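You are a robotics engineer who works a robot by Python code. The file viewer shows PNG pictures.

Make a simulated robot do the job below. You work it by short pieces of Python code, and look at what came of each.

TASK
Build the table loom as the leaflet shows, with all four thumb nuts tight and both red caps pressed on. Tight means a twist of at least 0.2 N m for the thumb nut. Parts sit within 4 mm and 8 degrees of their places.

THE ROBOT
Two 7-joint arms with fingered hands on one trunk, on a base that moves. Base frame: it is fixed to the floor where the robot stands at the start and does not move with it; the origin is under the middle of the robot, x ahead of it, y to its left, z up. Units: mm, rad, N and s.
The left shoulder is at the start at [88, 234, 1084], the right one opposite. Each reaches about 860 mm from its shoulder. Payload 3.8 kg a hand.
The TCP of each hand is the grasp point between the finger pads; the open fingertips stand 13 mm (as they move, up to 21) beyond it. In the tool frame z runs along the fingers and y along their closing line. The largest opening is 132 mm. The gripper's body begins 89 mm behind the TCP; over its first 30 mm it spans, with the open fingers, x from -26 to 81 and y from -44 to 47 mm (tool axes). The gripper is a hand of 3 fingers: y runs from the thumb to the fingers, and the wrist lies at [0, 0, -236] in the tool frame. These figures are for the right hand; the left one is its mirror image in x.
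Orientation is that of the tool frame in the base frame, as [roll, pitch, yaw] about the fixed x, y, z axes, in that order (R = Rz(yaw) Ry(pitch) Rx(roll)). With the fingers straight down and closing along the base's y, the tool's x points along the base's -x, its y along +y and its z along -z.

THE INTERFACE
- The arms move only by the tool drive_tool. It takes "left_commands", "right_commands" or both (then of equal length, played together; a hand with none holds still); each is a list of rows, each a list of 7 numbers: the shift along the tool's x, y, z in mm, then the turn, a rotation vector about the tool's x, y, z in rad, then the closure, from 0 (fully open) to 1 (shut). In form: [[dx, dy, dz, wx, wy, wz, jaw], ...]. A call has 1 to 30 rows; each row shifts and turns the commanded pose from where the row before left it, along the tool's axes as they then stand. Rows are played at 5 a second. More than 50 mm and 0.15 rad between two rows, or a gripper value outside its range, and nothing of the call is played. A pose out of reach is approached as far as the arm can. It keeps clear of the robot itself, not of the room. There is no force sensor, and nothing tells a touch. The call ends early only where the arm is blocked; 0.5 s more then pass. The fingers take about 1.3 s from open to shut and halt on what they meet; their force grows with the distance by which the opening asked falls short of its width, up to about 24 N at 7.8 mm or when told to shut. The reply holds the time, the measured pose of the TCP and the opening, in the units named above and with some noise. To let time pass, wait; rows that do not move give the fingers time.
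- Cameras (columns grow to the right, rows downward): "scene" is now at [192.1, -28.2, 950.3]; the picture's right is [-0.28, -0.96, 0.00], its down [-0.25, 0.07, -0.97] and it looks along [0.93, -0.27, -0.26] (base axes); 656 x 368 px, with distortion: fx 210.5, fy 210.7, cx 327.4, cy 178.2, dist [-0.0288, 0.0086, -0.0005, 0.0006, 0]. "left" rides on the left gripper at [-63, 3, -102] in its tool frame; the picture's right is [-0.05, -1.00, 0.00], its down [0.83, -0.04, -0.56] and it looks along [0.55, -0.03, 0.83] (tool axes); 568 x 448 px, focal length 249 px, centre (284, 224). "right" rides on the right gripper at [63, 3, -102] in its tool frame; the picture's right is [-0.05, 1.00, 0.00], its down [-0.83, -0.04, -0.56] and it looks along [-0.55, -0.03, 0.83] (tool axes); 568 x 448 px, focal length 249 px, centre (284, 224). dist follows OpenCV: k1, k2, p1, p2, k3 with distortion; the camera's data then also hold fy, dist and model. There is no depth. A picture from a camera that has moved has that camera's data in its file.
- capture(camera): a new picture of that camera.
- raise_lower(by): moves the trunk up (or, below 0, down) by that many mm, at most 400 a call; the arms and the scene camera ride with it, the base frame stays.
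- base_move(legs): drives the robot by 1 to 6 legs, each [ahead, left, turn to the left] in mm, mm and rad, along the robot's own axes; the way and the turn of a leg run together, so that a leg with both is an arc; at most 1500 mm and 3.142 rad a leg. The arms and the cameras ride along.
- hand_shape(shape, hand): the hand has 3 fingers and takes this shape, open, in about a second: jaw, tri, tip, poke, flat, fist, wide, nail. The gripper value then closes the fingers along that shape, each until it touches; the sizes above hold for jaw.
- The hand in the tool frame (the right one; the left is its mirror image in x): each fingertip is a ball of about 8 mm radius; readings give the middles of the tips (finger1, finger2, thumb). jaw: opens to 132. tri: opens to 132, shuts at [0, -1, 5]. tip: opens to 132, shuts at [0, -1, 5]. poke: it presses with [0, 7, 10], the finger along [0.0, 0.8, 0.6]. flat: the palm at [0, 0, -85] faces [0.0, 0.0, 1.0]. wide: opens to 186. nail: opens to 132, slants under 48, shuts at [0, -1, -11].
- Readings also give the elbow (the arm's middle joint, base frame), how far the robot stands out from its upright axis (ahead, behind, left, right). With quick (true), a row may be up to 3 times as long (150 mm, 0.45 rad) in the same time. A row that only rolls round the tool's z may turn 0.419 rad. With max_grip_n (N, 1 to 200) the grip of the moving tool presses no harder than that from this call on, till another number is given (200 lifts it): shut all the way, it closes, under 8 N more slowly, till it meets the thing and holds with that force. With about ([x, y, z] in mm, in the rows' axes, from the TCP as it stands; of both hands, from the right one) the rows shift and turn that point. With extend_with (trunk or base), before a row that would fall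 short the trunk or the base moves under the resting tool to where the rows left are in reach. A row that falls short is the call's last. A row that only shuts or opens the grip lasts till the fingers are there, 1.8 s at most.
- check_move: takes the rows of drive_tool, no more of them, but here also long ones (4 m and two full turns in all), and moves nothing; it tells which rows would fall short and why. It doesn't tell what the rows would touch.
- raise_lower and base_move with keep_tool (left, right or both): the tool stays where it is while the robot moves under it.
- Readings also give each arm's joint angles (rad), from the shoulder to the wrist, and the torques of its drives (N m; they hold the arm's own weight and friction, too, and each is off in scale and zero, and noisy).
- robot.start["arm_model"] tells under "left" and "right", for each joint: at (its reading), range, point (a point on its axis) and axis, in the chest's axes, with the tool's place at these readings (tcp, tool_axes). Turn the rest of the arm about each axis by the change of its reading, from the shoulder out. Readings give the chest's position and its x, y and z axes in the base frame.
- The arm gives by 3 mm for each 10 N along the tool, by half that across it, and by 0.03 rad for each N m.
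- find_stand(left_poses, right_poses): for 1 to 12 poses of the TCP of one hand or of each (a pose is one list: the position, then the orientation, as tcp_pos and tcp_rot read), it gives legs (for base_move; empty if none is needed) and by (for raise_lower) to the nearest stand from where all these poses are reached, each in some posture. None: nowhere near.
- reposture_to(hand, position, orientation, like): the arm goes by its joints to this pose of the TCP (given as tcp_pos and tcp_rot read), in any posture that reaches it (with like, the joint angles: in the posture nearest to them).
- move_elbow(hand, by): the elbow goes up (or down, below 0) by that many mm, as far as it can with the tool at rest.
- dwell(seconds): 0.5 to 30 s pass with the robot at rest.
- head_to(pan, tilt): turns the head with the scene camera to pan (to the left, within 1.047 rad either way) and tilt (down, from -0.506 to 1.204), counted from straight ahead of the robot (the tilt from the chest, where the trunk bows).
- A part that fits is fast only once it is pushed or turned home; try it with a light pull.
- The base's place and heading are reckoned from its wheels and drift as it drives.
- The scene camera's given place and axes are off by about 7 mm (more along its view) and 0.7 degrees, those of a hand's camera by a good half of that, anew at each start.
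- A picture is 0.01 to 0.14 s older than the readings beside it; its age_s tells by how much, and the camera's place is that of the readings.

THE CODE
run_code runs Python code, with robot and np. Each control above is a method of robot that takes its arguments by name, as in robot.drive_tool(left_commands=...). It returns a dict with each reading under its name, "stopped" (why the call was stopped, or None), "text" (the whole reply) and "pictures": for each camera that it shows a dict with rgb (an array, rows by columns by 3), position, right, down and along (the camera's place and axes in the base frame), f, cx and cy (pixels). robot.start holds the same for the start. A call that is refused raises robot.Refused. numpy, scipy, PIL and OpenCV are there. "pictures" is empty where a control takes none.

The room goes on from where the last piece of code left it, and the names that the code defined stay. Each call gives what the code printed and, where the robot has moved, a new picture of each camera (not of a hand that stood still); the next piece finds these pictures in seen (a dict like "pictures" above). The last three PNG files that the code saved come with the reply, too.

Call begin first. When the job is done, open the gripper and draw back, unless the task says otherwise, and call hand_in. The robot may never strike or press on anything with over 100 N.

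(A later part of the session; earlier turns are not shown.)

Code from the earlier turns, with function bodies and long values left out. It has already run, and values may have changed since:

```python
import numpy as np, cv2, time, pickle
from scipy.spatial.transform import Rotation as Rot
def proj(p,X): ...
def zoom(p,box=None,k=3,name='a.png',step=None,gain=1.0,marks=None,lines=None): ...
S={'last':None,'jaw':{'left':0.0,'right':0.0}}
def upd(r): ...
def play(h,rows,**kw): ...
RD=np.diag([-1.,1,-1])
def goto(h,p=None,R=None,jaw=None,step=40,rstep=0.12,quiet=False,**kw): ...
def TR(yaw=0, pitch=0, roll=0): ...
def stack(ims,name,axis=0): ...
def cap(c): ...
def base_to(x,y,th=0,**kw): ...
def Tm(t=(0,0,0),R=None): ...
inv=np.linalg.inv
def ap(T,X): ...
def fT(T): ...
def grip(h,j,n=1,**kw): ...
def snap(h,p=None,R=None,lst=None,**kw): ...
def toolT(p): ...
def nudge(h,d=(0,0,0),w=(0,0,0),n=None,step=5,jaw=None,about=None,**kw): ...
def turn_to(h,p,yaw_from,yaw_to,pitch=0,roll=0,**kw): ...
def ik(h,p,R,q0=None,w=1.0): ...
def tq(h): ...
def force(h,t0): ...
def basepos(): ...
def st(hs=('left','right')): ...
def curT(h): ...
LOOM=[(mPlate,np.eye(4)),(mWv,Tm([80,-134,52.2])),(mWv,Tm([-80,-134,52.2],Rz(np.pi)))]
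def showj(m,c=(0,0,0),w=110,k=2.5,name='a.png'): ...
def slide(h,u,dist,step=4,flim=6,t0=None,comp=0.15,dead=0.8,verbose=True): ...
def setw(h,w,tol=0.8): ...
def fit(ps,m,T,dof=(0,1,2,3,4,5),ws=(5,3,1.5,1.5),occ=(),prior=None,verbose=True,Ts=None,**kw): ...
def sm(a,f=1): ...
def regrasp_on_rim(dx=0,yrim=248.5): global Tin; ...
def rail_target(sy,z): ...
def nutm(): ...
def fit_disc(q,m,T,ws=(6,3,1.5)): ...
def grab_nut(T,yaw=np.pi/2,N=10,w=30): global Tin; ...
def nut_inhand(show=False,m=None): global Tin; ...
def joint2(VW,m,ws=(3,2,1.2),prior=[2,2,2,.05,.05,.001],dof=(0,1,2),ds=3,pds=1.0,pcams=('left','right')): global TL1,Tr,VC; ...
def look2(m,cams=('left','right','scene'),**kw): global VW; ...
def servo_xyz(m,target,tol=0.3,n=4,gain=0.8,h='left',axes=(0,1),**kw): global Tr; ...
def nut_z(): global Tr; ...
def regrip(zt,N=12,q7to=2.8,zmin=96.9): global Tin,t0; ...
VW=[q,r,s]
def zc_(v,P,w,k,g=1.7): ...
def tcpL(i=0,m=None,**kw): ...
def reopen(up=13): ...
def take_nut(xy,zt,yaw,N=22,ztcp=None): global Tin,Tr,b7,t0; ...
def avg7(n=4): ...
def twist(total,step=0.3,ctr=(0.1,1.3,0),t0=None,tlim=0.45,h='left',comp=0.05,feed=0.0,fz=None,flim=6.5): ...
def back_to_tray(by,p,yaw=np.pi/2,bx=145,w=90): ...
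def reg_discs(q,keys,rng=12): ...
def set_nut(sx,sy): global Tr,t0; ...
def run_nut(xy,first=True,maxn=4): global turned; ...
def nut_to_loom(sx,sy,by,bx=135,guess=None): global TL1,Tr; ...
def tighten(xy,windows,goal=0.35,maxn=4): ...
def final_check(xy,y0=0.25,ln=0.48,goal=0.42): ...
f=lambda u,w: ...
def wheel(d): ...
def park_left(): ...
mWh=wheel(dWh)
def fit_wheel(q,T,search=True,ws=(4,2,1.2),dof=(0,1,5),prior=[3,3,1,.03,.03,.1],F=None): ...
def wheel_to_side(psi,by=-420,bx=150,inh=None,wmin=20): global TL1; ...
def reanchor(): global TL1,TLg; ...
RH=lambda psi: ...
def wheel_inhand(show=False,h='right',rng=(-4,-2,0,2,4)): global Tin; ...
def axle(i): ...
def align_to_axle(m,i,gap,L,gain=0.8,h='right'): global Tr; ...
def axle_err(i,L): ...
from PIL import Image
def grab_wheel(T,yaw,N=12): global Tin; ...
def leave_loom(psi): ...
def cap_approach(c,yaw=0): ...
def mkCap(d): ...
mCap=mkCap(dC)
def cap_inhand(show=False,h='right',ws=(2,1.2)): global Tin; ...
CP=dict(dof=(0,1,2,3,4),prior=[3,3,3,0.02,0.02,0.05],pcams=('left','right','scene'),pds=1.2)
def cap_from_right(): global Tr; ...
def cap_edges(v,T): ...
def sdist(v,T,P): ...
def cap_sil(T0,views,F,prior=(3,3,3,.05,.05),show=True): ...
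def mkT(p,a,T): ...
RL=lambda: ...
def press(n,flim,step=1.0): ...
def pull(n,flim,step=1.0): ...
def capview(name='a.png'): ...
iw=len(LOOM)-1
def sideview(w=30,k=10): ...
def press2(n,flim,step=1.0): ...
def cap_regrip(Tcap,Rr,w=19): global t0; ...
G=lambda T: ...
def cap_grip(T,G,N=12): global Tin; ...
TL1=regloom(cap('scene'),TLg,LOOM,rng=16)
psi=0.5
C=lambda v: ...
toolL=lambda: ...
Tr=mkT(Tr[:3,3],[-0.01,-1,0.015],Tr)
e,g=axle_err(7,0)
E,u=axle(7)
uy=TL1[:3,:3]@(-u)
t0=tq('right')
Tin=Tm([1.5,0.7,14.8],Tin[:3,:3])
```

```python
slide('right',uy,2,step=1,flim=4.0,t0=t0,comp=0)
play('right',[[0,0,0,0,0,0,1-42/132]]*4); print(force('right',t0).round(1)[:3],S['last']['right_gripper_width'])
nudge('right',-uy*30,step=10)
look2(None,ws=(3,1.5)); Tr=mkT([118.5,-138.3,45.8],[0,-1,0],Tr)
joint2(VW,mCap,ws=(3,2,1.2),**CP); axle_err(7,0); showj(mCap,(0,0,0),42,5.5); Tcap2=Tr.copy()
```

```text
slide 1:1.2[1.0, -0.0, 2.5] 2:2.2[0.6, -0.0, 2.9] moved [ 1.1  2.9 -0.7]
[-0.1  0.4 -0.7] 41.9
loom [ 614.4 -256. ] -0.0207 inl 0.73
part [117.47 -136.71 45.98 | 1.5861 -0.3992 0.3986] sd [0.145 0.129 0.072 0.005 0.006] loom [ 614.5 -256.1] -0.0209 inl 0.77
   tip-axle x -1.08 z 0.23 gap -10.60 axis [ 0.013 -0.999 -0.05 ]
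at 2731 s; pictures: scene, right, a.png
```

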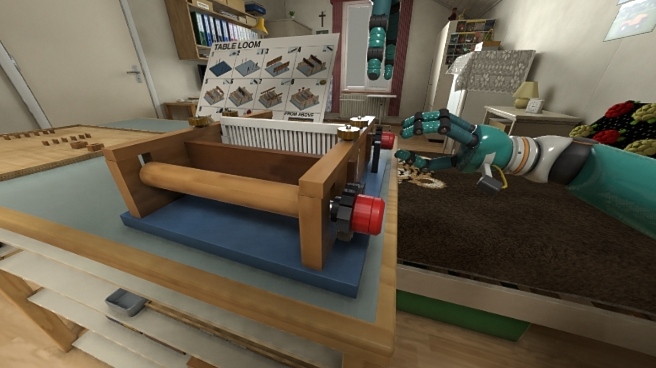

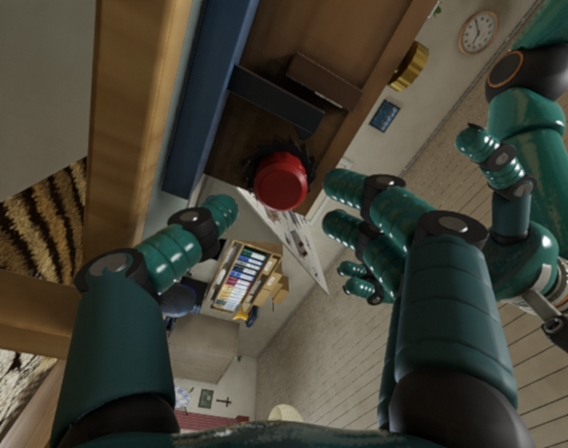

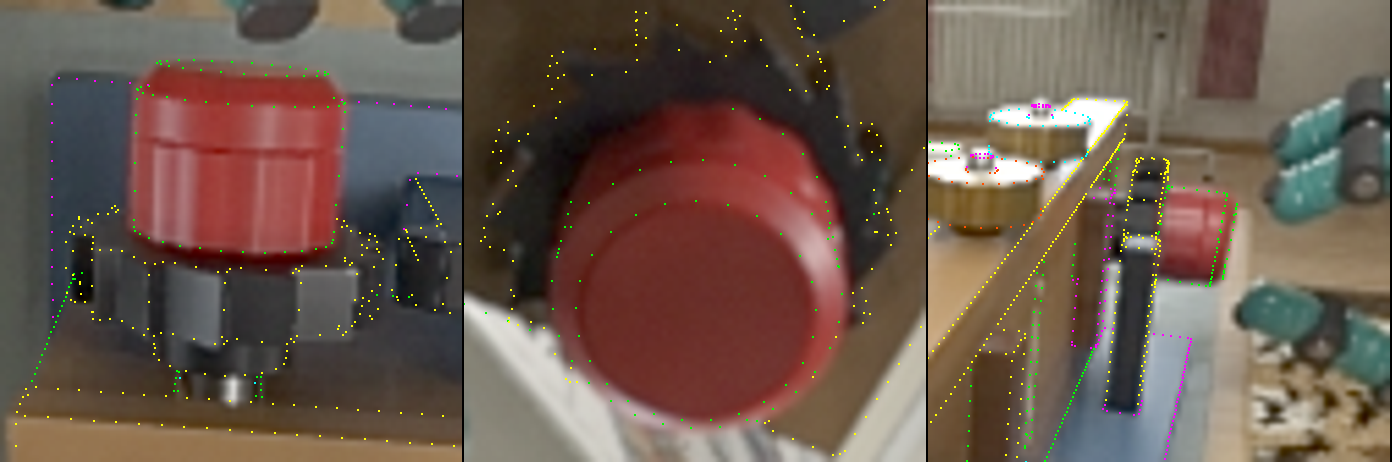

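```python
RL2=lambda:TL1[:3,:3]@TR(-np.pi/2)
print(ik('left',ap(TL1,[94,141,56]),RL2()))
grip('left',0.93,n=1)
goto('left',ap(TL1,[85,0,175]),RL2(),step=25,quiet=True)
goto('left',ap(TL1,[90,156,160]),RL2(),step=25,quiet=True)
goto('left',ap(TL1,[92,155,90]),RL2(),step=12); st('left')
```

```text
(array([ 1.69,  1.27, -1.28,  1.51, -1.49,  1.47, -2.56]), 0.0)
grip left 0.93 w 9.4 [[-12.8, 8.6, 2.7], [13.0, 8.1, 2.7], [0.1, -9.7, 1.5]] 
goto left [ 708.9 -103.5  907.5] err [-0.8 -0.5  0.1] [-0.    -0.002 -0.004] w 8.7
left [ 708.9 -103.5  907.5] x [0.024 1.    0.   ] z [ 0.002 -0.    -1.   ] w 8.7 jaw q [1.721, 1.311, -1.237, 1.503, -1.471, 1.546, -2.59] elb [ 443.   33. 1148.]
t 2738.9 base [ 154.6 -442.4] 0.015 trunk [-411.0, 71.0]
at 2739 s; pictures: scene, left
```

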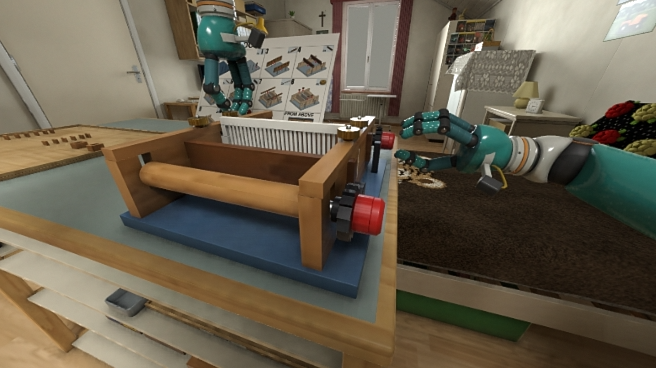

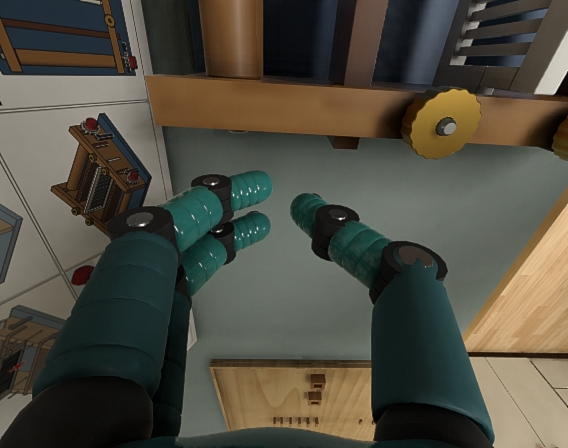

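```python
tl0=tq('left'); slide('left',(0,0,-1),34,step=6,flim=4,t0=tl0,comp=0); tl0=tq('left')
slide('left',-uy,18,step=1.5,flim=4.5,t0=tl0,comp=0); print(fT(inv(TL1)@curT('left')))
Rr=RH(psi); top=ap(Tcap2,[0,0,22]); top[0]=118.2
nudge('right',-uy*6,n=1); grip('right',1.0,n=1,max_grip_n=12)
p=ap(TL1,top)-uy*7-Rr@np.array([0,1.0,14.0]); goto('right',p,Rr,step=5)
look2(None,ws=(3,1.5)); e=ap(inv(toolL()),top); print('cap top in tool',e.round(1), VW[1]['tips'])
def sideview(w=22,k=12):
    v=cap('scene'); cc=np.round(proj(v,ap(TL1,E+[0,2,0]))); return zoom(v,np.r_[cc-w,cc+w],k=k,gain=1.9),cc
capview()
```

```text
slide 6:-0.2[-0.1, -0.0, 0.0] 12:0.5[-0.4, 0.1, 0.0] 18:-1.4[0.1, 0.3, 0.0] 24:-0.9[0.1, 0.1, 0.0] 30:-0.2[0.5, -0.5, 0.0] 34:-0.9[-0.1, -0.0, 0.0] moved [  1.    0.5 -34.5]
slide 2:-0.0[0.2, -0.0, -0.8] 3:0.2[0.1, -0.0, -0.7] 4:-0.3[-0.0, 0.0, 0.6] 6:0.2[0.0, -0.0, 0.2] 8:0.1[0.1, -0.0, -0.9] 9:0.3[0.0, -0.0, -0.9] 10:0.4[0.2, -0.0, -0.4] 12:0.4[0.1, -0.0, -0.8] 14:0.1[0.4, -0.0, 0.8] 15:1.9[-0.2, 0.0, 2.0] 16:2.8[-0.7, 0.0, 0.4] 18:4.3[-1.1, 0.0, 2.8] moved [ -1.4 -16.   -0.6]
[91.17 138.91 55.00 | -2.2181 -2.2192 0.0084]
grip right 1.0 w 0.0 [[12.2, 3.9, 5.4], [-12.0, 4.4, 3.8], [-0.3, -2.2, 3.1]] 
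goto right [ 729.7 -438.2  863.2] err [ 0.3 -0.1  1.8] [ 0.002 -0.    -0.   ] w 0.0
loom [ 614.5 -256.5] -0.0183 inl 0.75
cap top in tool [ 0.6 -0.5 21.4] [[11.8, 6.9, 5.8], [-12.2, 6.8, 6.0], [0.5, -4.2, 3.3]]
at 2753 s; pictures: scene, right, left, a.png
```

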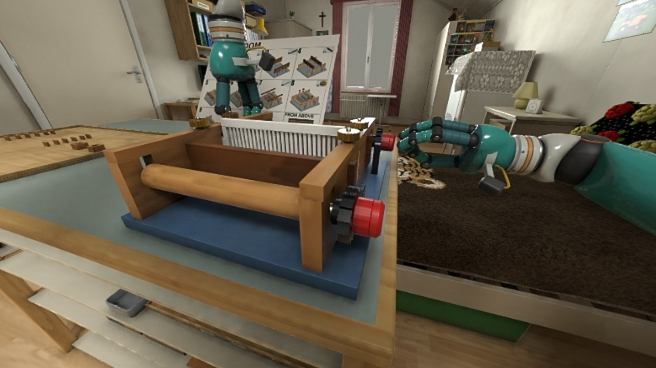

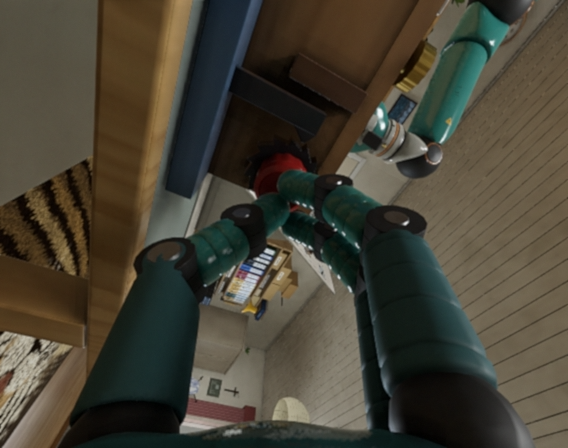

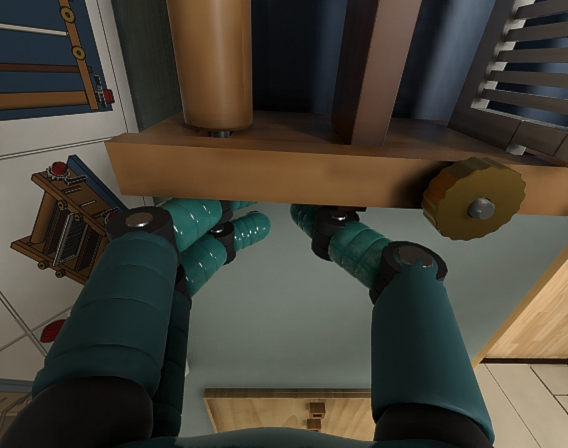

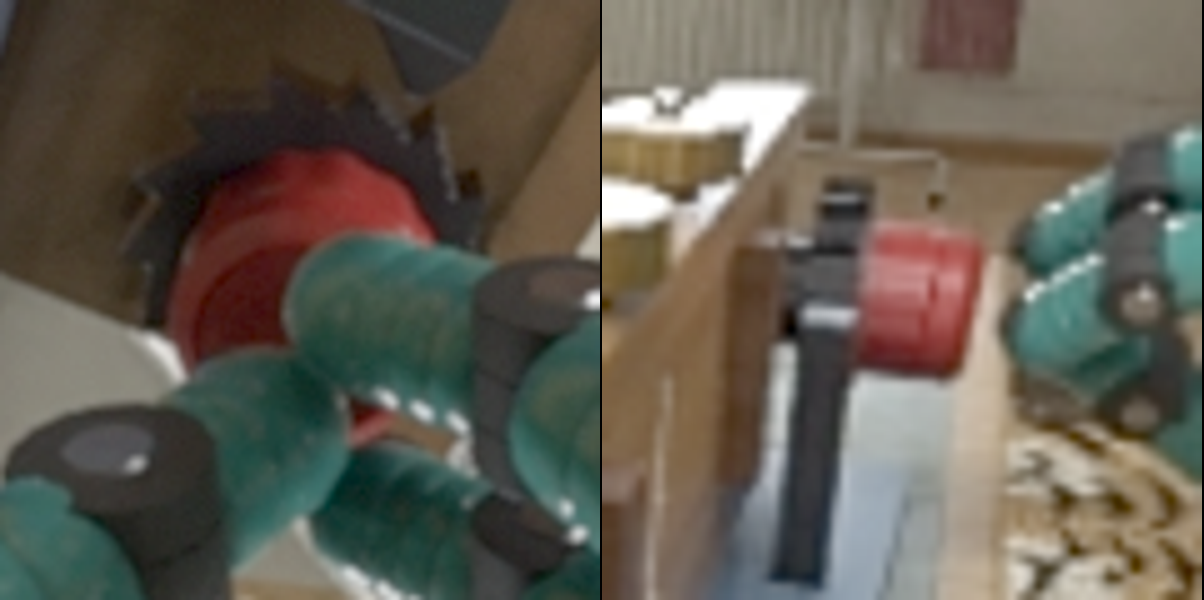

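```python
nudge('right',Rr@np.array([0.6,-5.0,0]),n=1); t0=tq('right')
im_a=sideview()[0]
slide('right',uy,12,step=1.5,flim=3.5,t0=t0,comp=0)
im_b=sideview()[0]
press2(14,18.5)
stack([im_a,im_b,sideview()[0]],'a.png',1)
```

```text
slide 2:0.7[-0.7, 0.0, 0.6] 3:-0.1[-0.3, 0.0, 0.9] 4:0.3[-0.2, 0.0, 0.7] 6:3.0[-0.9, 0.0, 1.9] 8:5.3[-1.2, 0.0, 2.3] moved [1.  6.9 1.5]
0 y -174.3 right 5.3 (-0.5 1.8) left 4.4 yl 138.1 [[11.8, 6.9, 5.8], [-12.2, 6.8, 6.0], [0.5, -4.2, 3.3]]
1 y -174.2 right 6.5 (-0.7 2.3) left 4.5 yl 138.1 [[11.8, 6.9, 5.8], [-12.2, 6.8, 6.0], [0.5, -4.2, 3.3]]
2 y -174.7 right 7.0 (3.3 -2.7) left 5.0 yl 138.0 [[12.2, 8.0, 6.8], [-11.9, 8.1, 5.3], [0.2, 0.4, 1.6]]
3 y -175.2 right 7.4 (4.0 -3.1) left 5.3 yl 138.0 [[12.6, 9.2, 6.7], [-11.6, 8.6, 7.3], [0.2, 0.4, 1.6]]
4 y -175.0 right 12.0 (1.9 -0.6) left 5.5 yl 137.9 [[12.6, 9.2, 6.7], [-11.6, 8.6, 7.3], [-1.0, -0.9, 0.9]]
5 y -173.4 right 12.7 (1.3 -0.6) left 5.5 yl 137.9 [[12.6, 9.2, 6.7], [-11.6, 8.6, 7.3], [-1.0, -0.9, 0.9]]
6 y -173.3 right 16.2 (-1.1 -1.4) left 5.8 yl 137.9 [[12.6, 9.2, 6.7], [-11.6, 8.6, 7.3], [-1.0, -0.9, 0.9]]
7 y -173.9 right 17.0 (-1.0 -1.2) left 6.4 yl 137.8 [[12.6, 9.2, 6.7], [-11.6, 8.6, 7.3], [-0.1, -0.9, 1.5]]
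8 y -171.9 right 16.8 (-0.5 -1.4) left 8.1 yl 139.0 [[12.0, 8.0, 6.0], [-12.0, 8.0, 6.7], [0.3, -1.8, 1.3]]
9 y -171.0 right 16.8 (-0.1 -0.1) left 8.6 yl 138.9 [[12.0, 8.0, 6.0], [-11.5, 7.4, 6.2], [0.3, -1.8, 1.3]]
10 y -172.0 right 18.4 (-1.4 -0.7) left 8.9 yl 138.9 [[12.0, 8.0, 6.0], [-11.5, 7.4, 6.2], [0.1, -3.2, 2.5]]
11 y -171.7 right 19.5 (-1.8 -0.6) left 8.9 yl 138.9 [[12.0, 8.0, 6.0], [-11.5, 7.4, 6.2], [0.4, -2.5, 2.8]]
at 2762 s; pictures: scene, right, a.png
```

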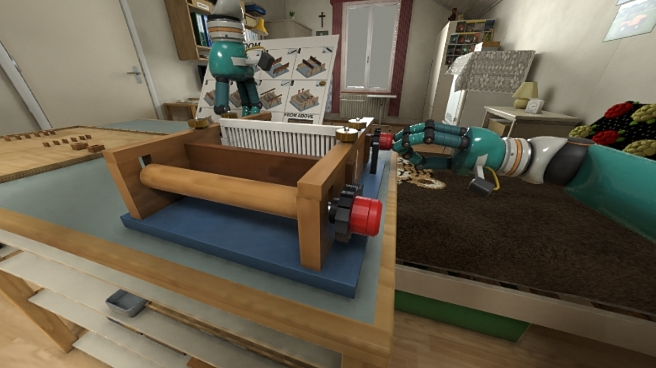

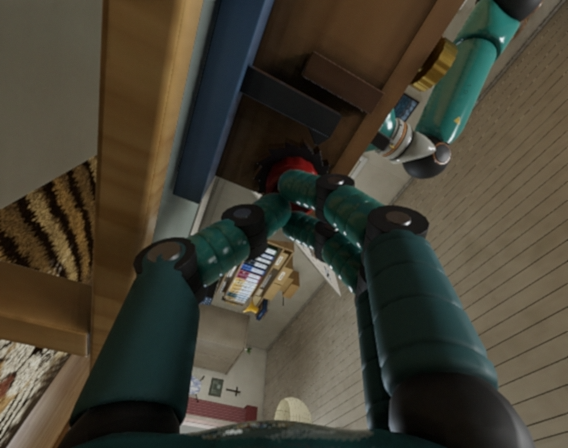

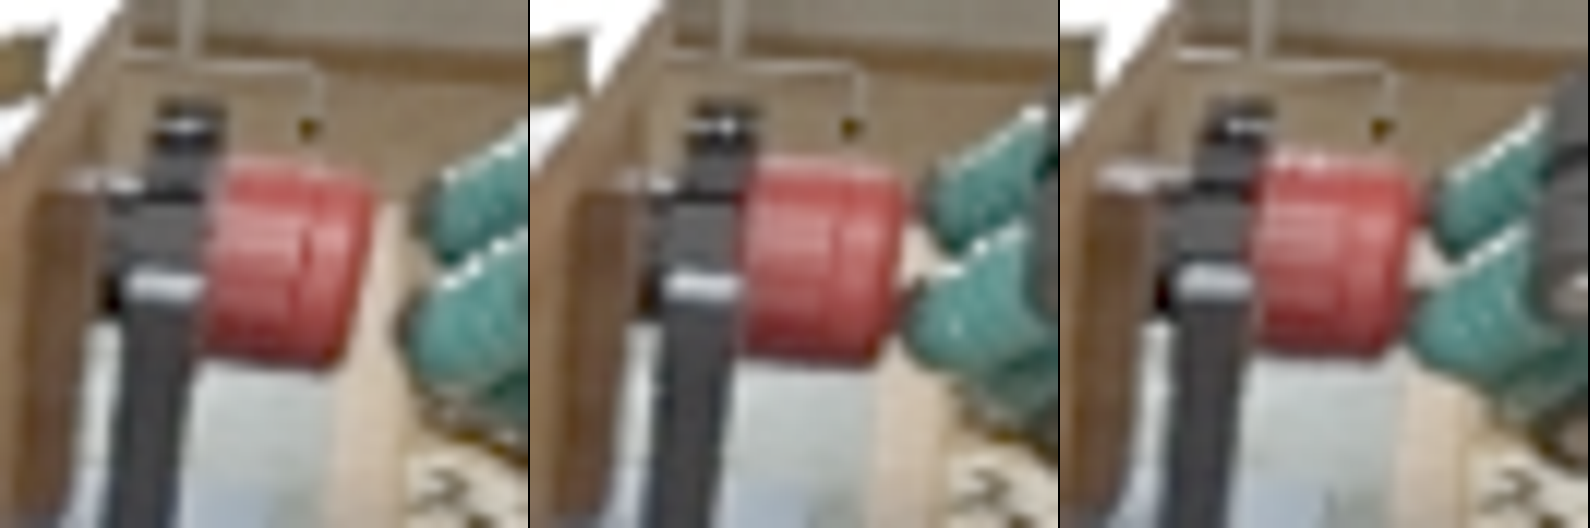

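```python
nudge('right',-uy*12,step=4); nudge('right',-uy*20,step=10); setw('right',42)
nudge('left',uy*14,step=4); nudge('left',(0,0,115),step=25)
goto('left',[700,-300,1000],TR(-np.pi/2),step=25,quiet=True); setw('left',120); goto('left',[730,-378,975],TR(-np.pi/2),step=20,quiet=True)
look2(None,ws=(5,3,1.5)); Tr=mkT([118.3,-136.3,45.8],[0,-1,0],Tr)
joint2(VW,mCap,ws=(3,2,1.2),**CP); axle_err(7,0); Tcap2=Tr.copy()
iw2=iw-1; Tw_=fit(VC[:2],mWh,TL1@LOOM[iw2][1],dof=(0,1,2,5),prior=[3,3,3,1,1,.2],ws=(3,2,1.2),ds=1.2,occ=[(mCap,TL1@Tr)]); print(fT(inv(TL1)@Tw_))
showj(mCap,(0,0,0),42,5.5)
```

```text
setw 41.5 [[12.3, 29.3, 5.7], [-11.8, 28.9, 5.8], [0.2, -30.4, 3.9]]
setw 120.6 [[-12.2, 69.0, 5.1], [11.4, 68.6, 4.9], [-0.2, -69.6, 4.0]]
loom [ 615.1 -254.7] -0.0161 inl 0.74
part [117.16 -137.28 46.49 | 1.5537 -0.3930 0.4014] sd [0.134 0.136 0.073 0.005 0.005] loom [ 615.2 -254.8] -0.0162 inl 0.77
   tip-axle x -1.39 z 0.74 gap -10.03 axis [ 0.01  -1.    -0.017]
fit [730.48 -392.64 862.67 | 1.5108 -0.5015 0.5070] n 364 inl 0.88 sd [0.119 0.097 0.094 0.005]
[117.53 -135.98 45.27 | 1.5159 -0.4896 0.5196]
at 2775 s; pictures: scene, right, left, a.png
```

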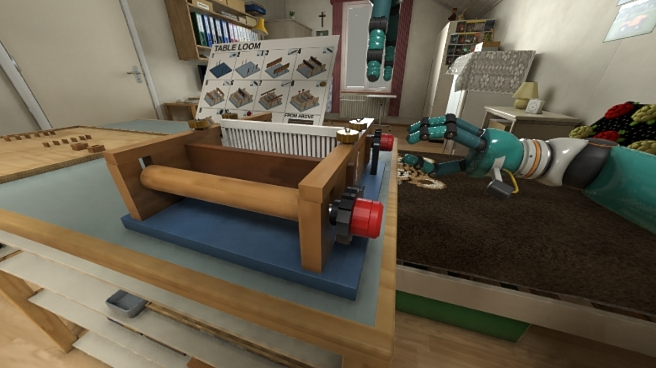

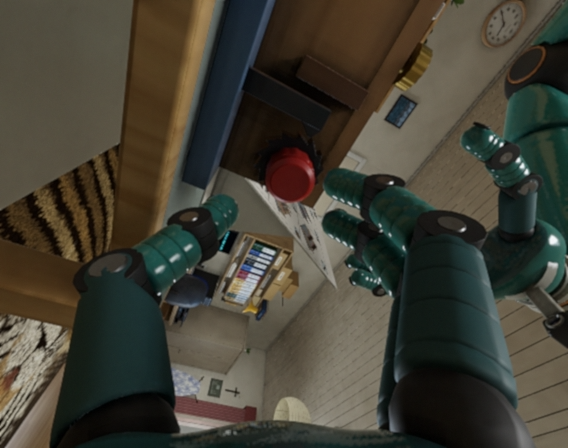

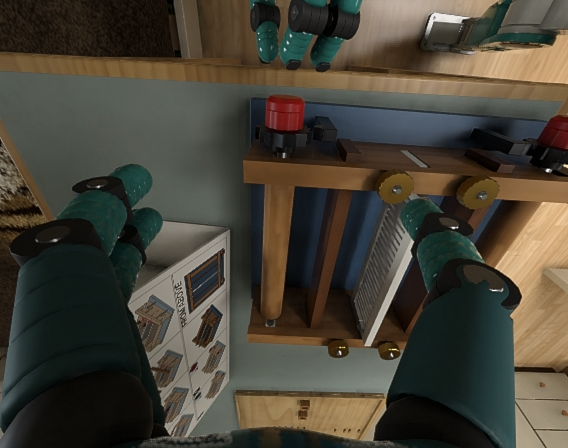

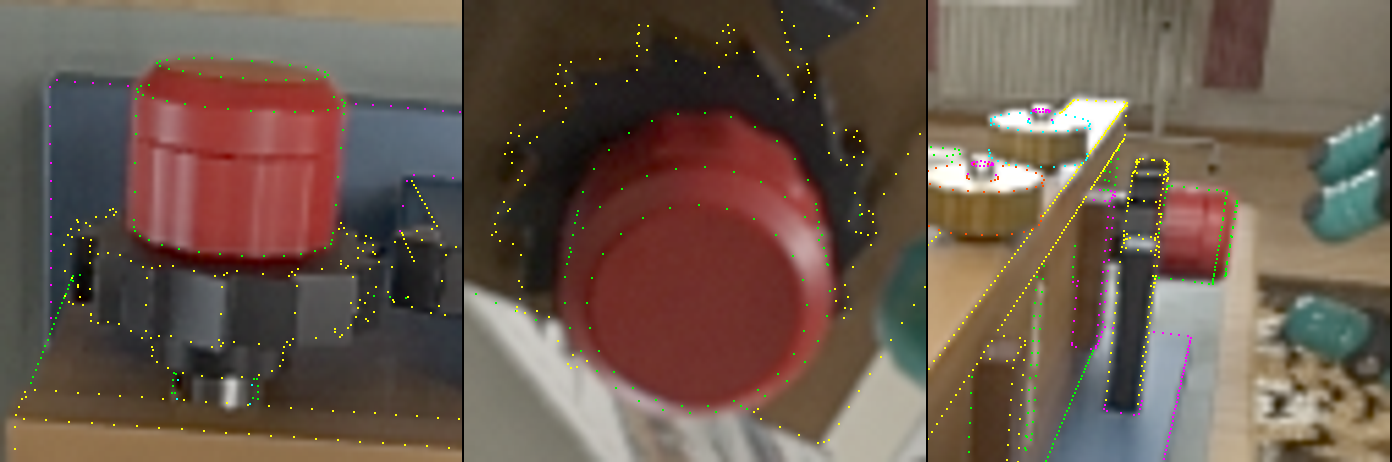

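```python
E,u=axle(7); uy=TL1[:3,:3]@(-u); Rr=RH(psi); tl0=tq('left')
cap_regrip(mkT([117.5,-137.0,45.8],[0,-1,0],Tcap2),Rr)
def topview(w=50,k=5.5):
    v=cap('left'); cc=np.round(proj(v,ap(TL1,[118,-125,60]))); return zoom(v,np.r_[cc-w,cc+w],k=k,gain=1.7)
ims=[topview()]; pull(5,2.8); ims.append(topview()); stack(ims,'a.png',1)
```

```text
loom [ 615.  -254.8] -0.0162 inl 0.74
err in tool [-1.7  0.4 27.6]
slide 4:0.2[-0.1, 0.0, 0.0] 8:1.0[-0.3, 0.0, -0.2] 12:0.8[-0.1, 0.0, -0.3] 16:1.4[-0.2, 0.0, -0.5] 20:1.3[-0.3, 0.0, -0.2] 24:1.4[-0.3, 0.0, -0.2] 28:0.6[-0.2, 0.0, -0.1] moved [-0.7 26.6 -0.3]
grip right 0.8560606060606061 w 24.6 [[11.7, 17.7, 5.1], [-11.6, 18.0, 4.8], [0.6, -21.2, 3.5]] 
[ 0.7  0.4 -1.9  0.   0.  -0.1]
0 y -156.7 right -0.6 (-0.3 -1.6) left 0.6 w 23.5
1 y -156.8 right -0.7 (-0.6 -1.2) left 0.4 w 24.1
2 y -157.1 right -4.3 (1.3 -1.6) left 0.5 w 24.3
at 2784 s; pictures: scene, right, a.png
```

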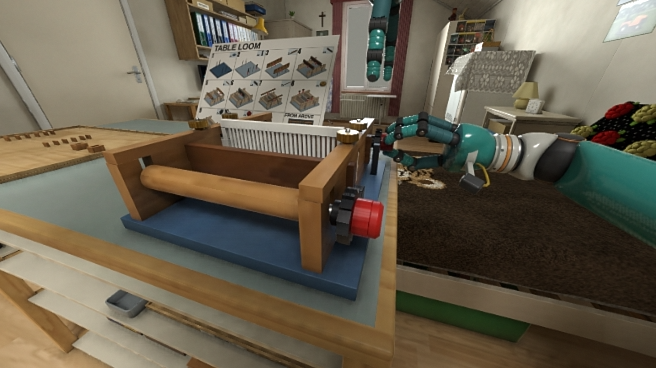

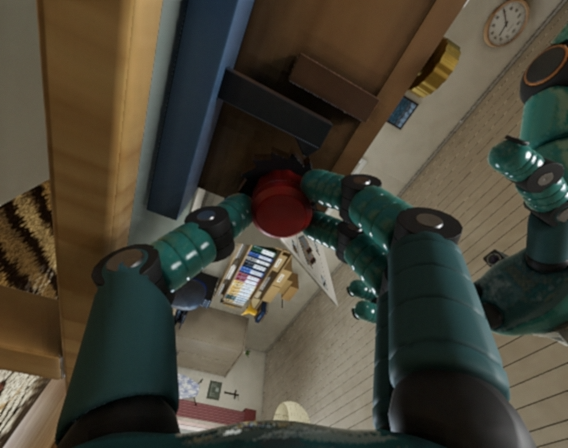

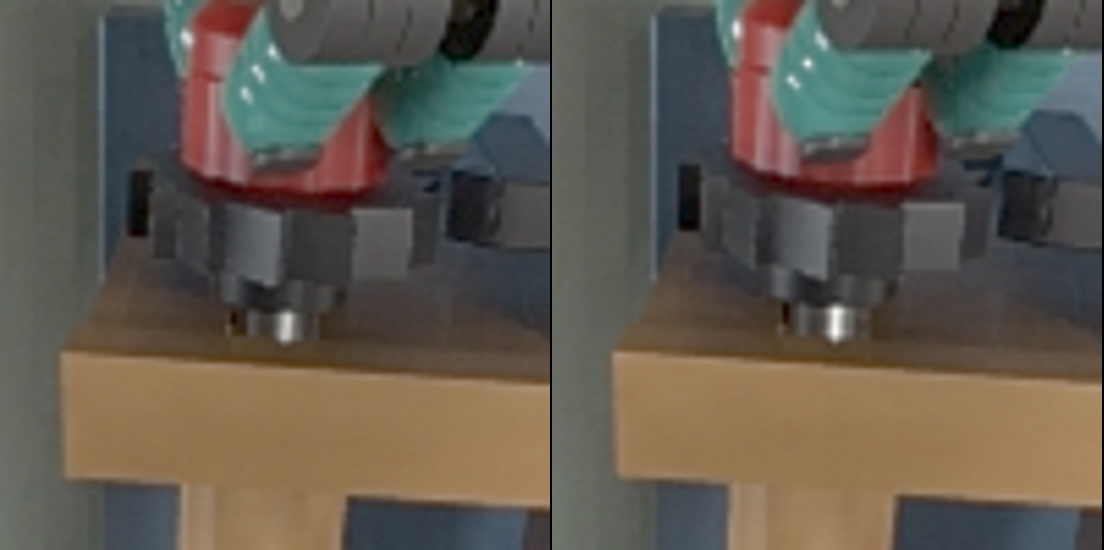

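```python
nudge('right',uy*2,n=1); print(force('right',t0).round(1)[:3]); play('right',[[0,0,0,0,0,0,1-44/132]]*4)
nudge('right',-uy*40,step=8)
look2(None,ws=(4,2,1.5)); Tr=mkT([117.6,-138,45.9],[0,-1,0],Tr)
joint2(VW,mCap,ws=(3,2,1.2),**CP); axle_err(7,0)
Tw_=fit(VC[:2],mWh,TL1@LOOM[iw2][1],dof=(0,1,2,5),prior=[3,3,3,1,1,.2],ws=(3,2,1.2),ds=1.2,occ=[(mCap,TL1@Tr)]); print(fT(inv(TL1)@Tw_))
LOOM[iw2]=(mWh,inv(TL1)@Tw_); showj(mCap,(0,0,0),42,5.5); LOOM.append((mCap,mkT(Tr[:3,3],[0,-1,0],Tr))); TLg=TL1.copy()
```

```text
[-0.3 -0.1 -1. ]
loom [ 615. -255.] -0.0163 inl 0.74
part [117.75 -137.90 46.49 | 1.5537 -0.3937 0.4007] sd [0.132 0.131 0.074 0.005 0.005] loom [ 615.  -255.1] -0.0166 inl 0.77
   tip-axle x -0.81 z 0.74 gap -9.40 axis [ 0.009 -1.    -0.018]
fit [730.72 -393.72 862.70 | 1.5097 -0.5057 0.5106] n 379 inl 0.83 sd [0.107 0.089 0.092 0.005]
[117.99 -136.69 45.30 | 1.5150 -0.4935 0.5235]
at 2788 s; pictures: scene, right, a.png
```

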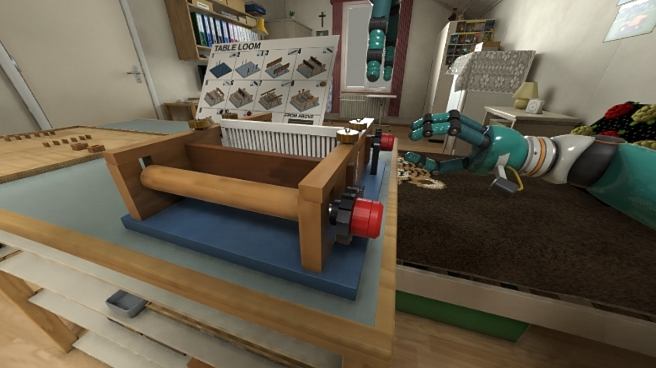

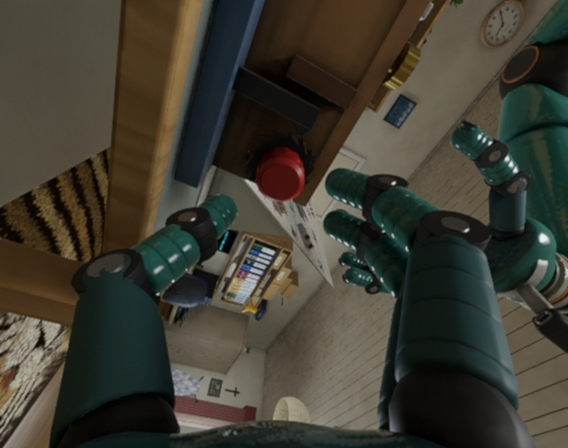

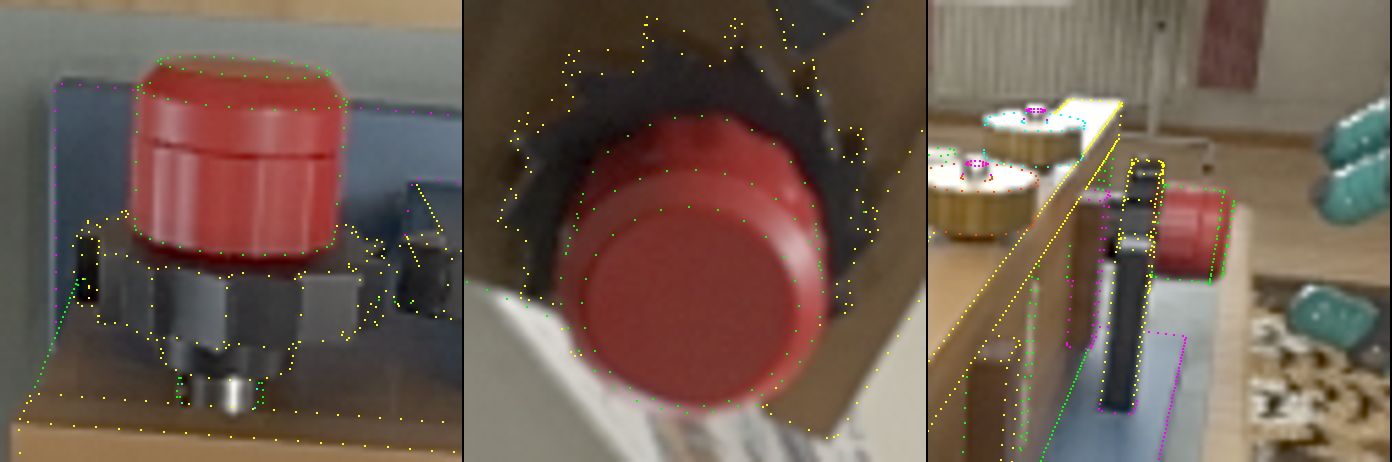

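```python
nudge('right',(0,-25,0),step=15)
goto('right',[640,-500,1010],RH(0.5),step=30,quiet=True)
SV=[]
SV.append(snap('left',[700,-330,1010],TR(-np.pi/2)))
SV.append(snap('left',[610,-310,1050],TR(-np.pi/2)))
SV.append(snap('left',[520,-340,1010],TR(-np.pi/2)))
SV.append(snap('left',[515,-190,1000],TR(-np.pi/2)))
SV.append(snap('left',[700,-190,1000],TR(-np.pi/2)))
Image.fromarray(np.vstack([np.hstack([v['rgb'] for v in SV[:3]]),np.hstack([v['rgb'] for v in SV[3:]]+[cv2.resize(cap('scene')['rgb'],(568,448))])])).save('a.png')
```

```text
at 2799 s; pictures: scene, right, left, a.png
```

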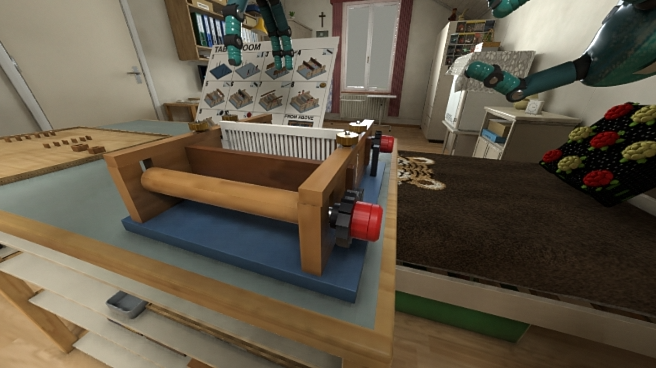

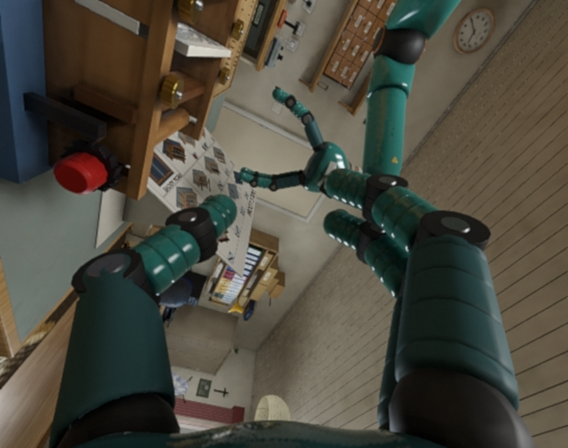

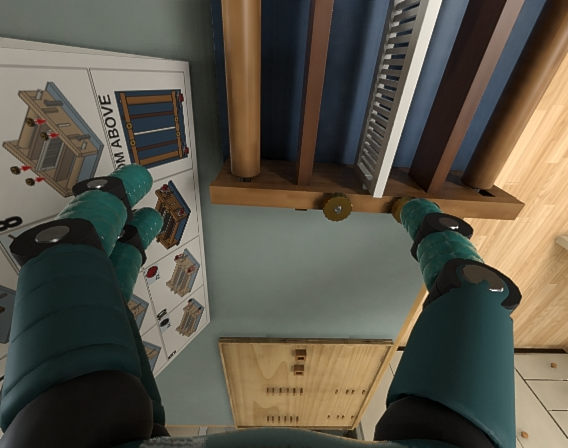

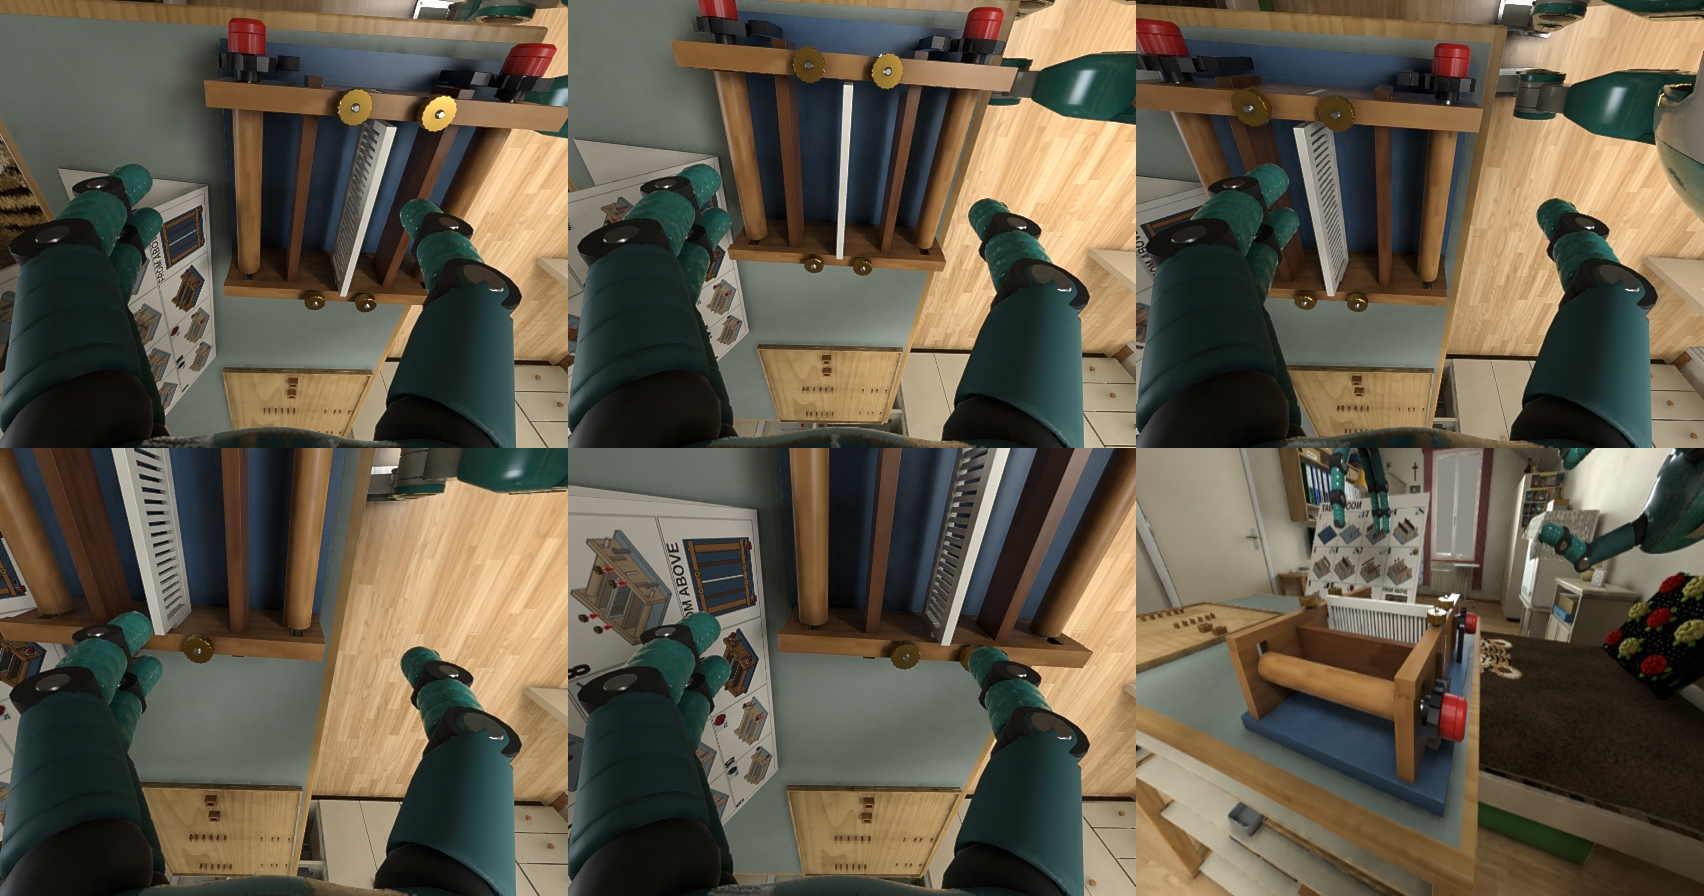

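```python
joint2(SV,None,ws=(5,3,1.5)); SC=list(VC)
names=['plate','pawl far','pawl near','side+y','side-y','cross far','cross near','roller far','roller near','heddle','rail','rail','nut','nut','nut','nut','wheel far','wheel near','cap near','cap far']
FIN=[]
for i,(m,T) in enumerate(LOOM):
    occ=[(a,TL1@b) for j,(a,b) in enumerate(LOOM) if j!=i]
    dof=(0,1,2) if i>=12 or i==0 else ((0,1,2,4,5) if i in (7,8) else (0,1,2,3,4,5))
    try:
        Tn=inv(TL1)@fit(SC,m,TL1@T,dof=dof,prior=[3,3,3,.05,.05,.05],ws=(2.5,1.5,1.2),ds=2,occ=occ,verbose=False)
        d=Rot.from_matrix(Tn[:3,:3]@T[:3,:3].T).as_rotvec()
        print('%-11s'%names[i],Tn[:3,3].round(1),'d',(Tn[:3,3]-T[:3,3]).round(1),'rot deg %.1f'%np.degrees(np.linalg.norm(d)),'inl %.2f'%S['inl']); FIN.append(Tn)
    except Exception as e: print(names[i],'ERR',e); FIN.append(T)
ims=[]
for v,x in ((SC[0],118),(SC[2],-118)):
    cc=np.round(proj(v,ap(TL1,[x,-135,55]))); ims.append(zoom(v,np.r_[cc-45,cc+45],k=6,gain=1.8))
stack(ims,'a.png',1)
```

```text
loom [ 615.5 -255.7] -0.0189 inl 0.71
plate       [ 0.6  0.4 -0.7] d [ 0.6  0.4 -0.7] rot deg 0.0 inl 0.87
pawl far    [  80.2 -134.    51.6] d [ 0.2 -0.  -0.6] rot deg 1.0 inl 0.87
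pawl near   [ -79.3 -134.4   52.8] d [ 0.7 -0.4  0.6] rot deg 1.8 inl 0.79
side+y      [ -0.1 110.8  70.2] d [-0.2  0.1  0.2] rot deg 0.2 inl 0.93
side-y      [  -0.7 -109.4   68.9] d [-1.1 -0.4 -1.4] rot deg 0.5 inl 0.82
cross far   [61.5  0.4 70.2] d [-0.   0.2  0.1] rot deg 0.2 inl 0.96
cross near  [-61.9   0.5  70.1] d [ 0.2 -0.6 -0. ] rot deg 0.7 inl 0.96
roller far  [118.4  -0.   45.4] d [ 0.2 -2.2 -0.3] rot deg 0.3 inl 0.93
roller near [-118.    -0.7   46.3] d [-0.  -2.9  0.1] rot deg 0.3 inl 0.84
heddle      [-0.   0.  91.9] d [-0.3 -1.4 -0.1] rot deg 0.4 inl 0.97
rail        [  1.5 110.2  81.6] d [ 0.9 -0.  -0.4] rot deg 0.5 inl 0.97
rail        [   1.2 -110.4   82.3] d [ 1.  -0.   0.2] rot deg 0.3 inl 0.86
nut         [  32.7 -109.6   94.2] d [-0.   0.2 -0.4] rot deg 0.0 inl 0.82
nut         [ -31.4 -109.7   94.5] d [ 0.1  0.3 -0. ] rot deg 0.0 inl 0.81
nut         [ 32.7 110.4  94. ] d [ 0.4  0.2 -0.5] rot deg 0.0 inl 0.77
nut         [-31.5 110.2  94.5] d [ 0.2  0.1 -0.1] rot deg 0.0 inl 0.79
wheel far   [ 118.  -136.6   45.4] d [-0.   0.1  0.1] rot deg 0.0 inl 0.73
wheel near  [-117.6 -138.4   45.1] d [-0.3 -0.6 -0.5] rot deg 0.0 inl 0.72
cap near    [-118.  -138.8   45.8] d [-0.2 -0.4 -0.8] rot deg 0.0 inl 0.74
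cap far     [ 118.  -138.3   45.4] d [ 0.3 -0.4 -1. ] rot deg 0.0 inl 0.66
at 2799 s; pictures: a.png
```

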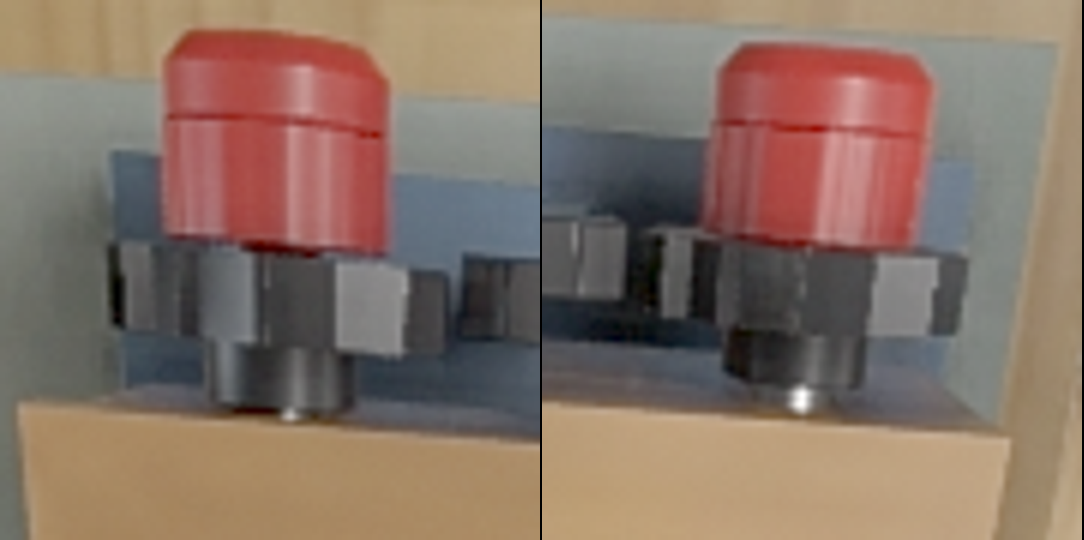

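```python
goto('left',[620,-220,1040],TR(-np.pi/2),step=30,quiet=True)
upd(robot.raise_lower(by=70))
b=basepos()[0]
turn_to('left',[b[0]+400,b[1]+230,1100],-np.pi/2,np.pi/2,step=30); park_left()
goto('right',[b[0]+370,b[1]-200,1080],TR(0.0),step=30,quiet=True)
grip('left',0.0,n=2); grip('right',0.0,n=2,max_grip_n=200)
base_to(b[0]-70,b[1]+60)
upd(robot.head_to(pan=0.3,tilt=0.45)); upd(robot.dwell(seconds=2.0))
v=cap('scene'); cc=np.round(proj(v,ap(TL1,[0,0,50]))); zoom(v,np.r_[cc-[140,100],cc+[140,100]],k=4,gain=1.3); st()
```

```text
goto left [ 491.2 -214.7 1080.9] err [-3.4 -2.4  0.9] [ 0.003 -0.003 -0.001] w 120.6
grip left 0.0 w 131.0 [[-12.8, 74.3, 5.0], [12.2, 73.5, 4.7], [-0.5, -75.0, 4.2]] 
grip right 0.0 w 131.7 [[12.1, 74.0, 4.9], [-12.4, 73.8, 4.8], [0.1, -75.1, 4.3]] 
base (array([  82.409, -382.469]), np.float64(-0.008589112938453158)) 
left [ 424.5 -161.1 1081. ] x [-0.02  -0.98   0.199] z [-0.003 -0.199 -0.98 ] w 131.0 jaw q [1.712, 1.546, -1.244, 2.196, -1.101, 1.417, 1.018] elb [ 251.  129. 1298.]
right [ 448.  -589.8 1079.9] x [-1.     0.018 -0.002] z [ 0.002  0.002 -1.   ] w 131.7 jaw q [1.405, 1.173, -0.764, 2.089, 1.806, -1.881, -0.291] elb [ 334. -847. 1219.]
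t 2819.5 base [  82.3 -382.4] -0.009 trunk [-480.0, 2.0]
at 2820 s; pictures: scene, right, left, a.png
```

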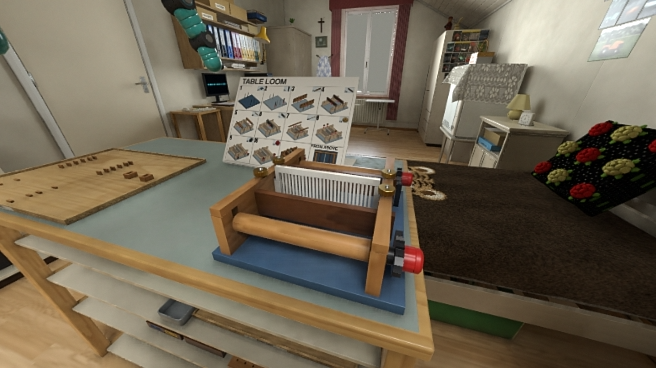

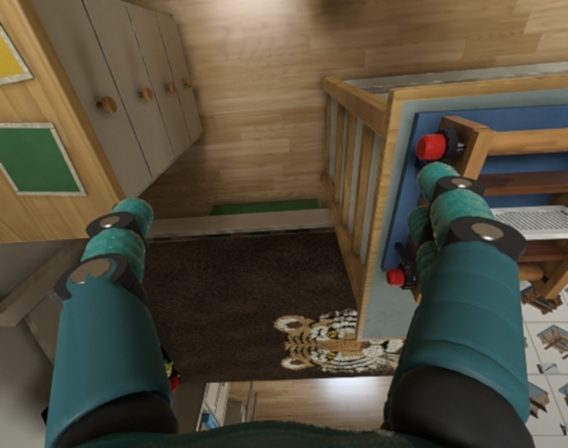

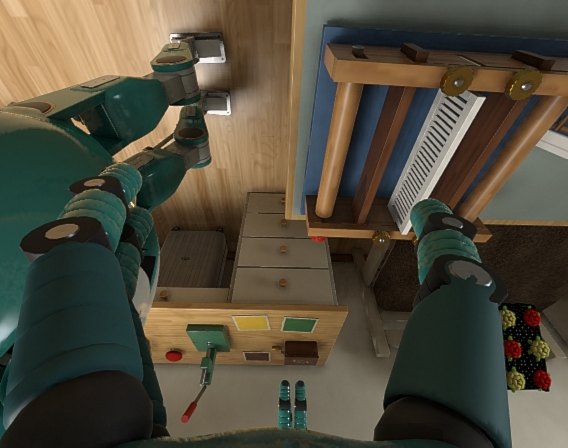

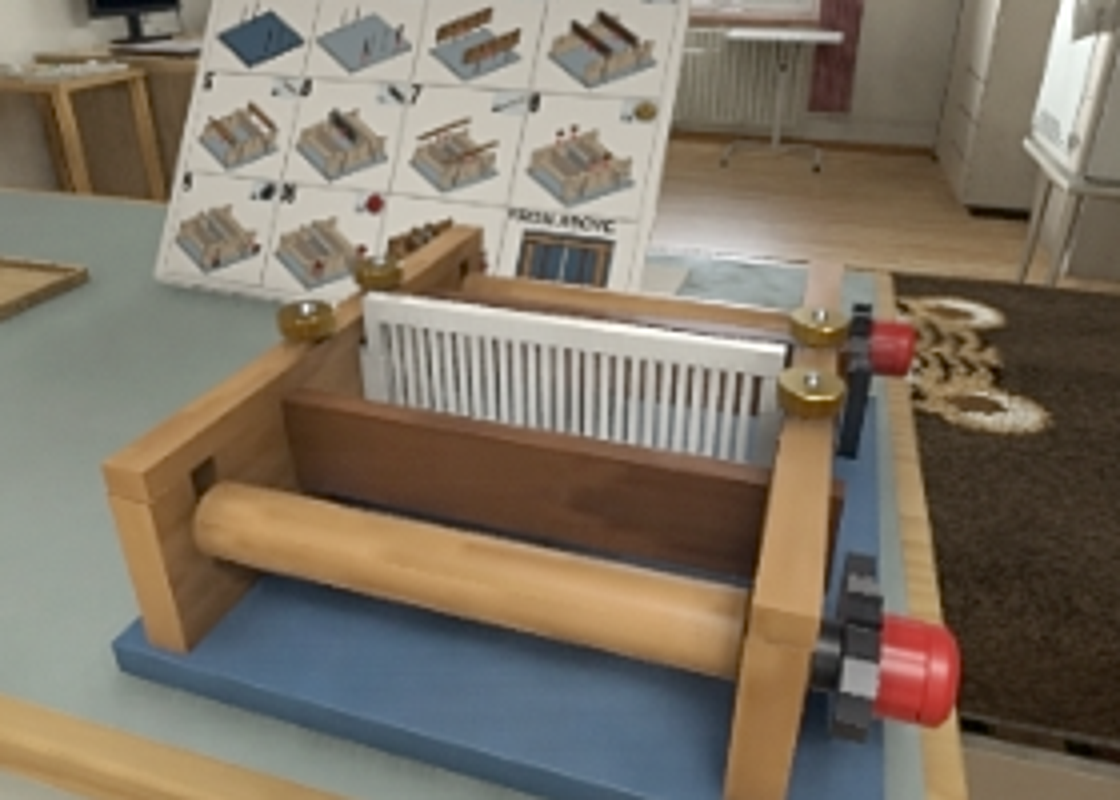

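Request:
hand_in()

```text
Handed in.
```

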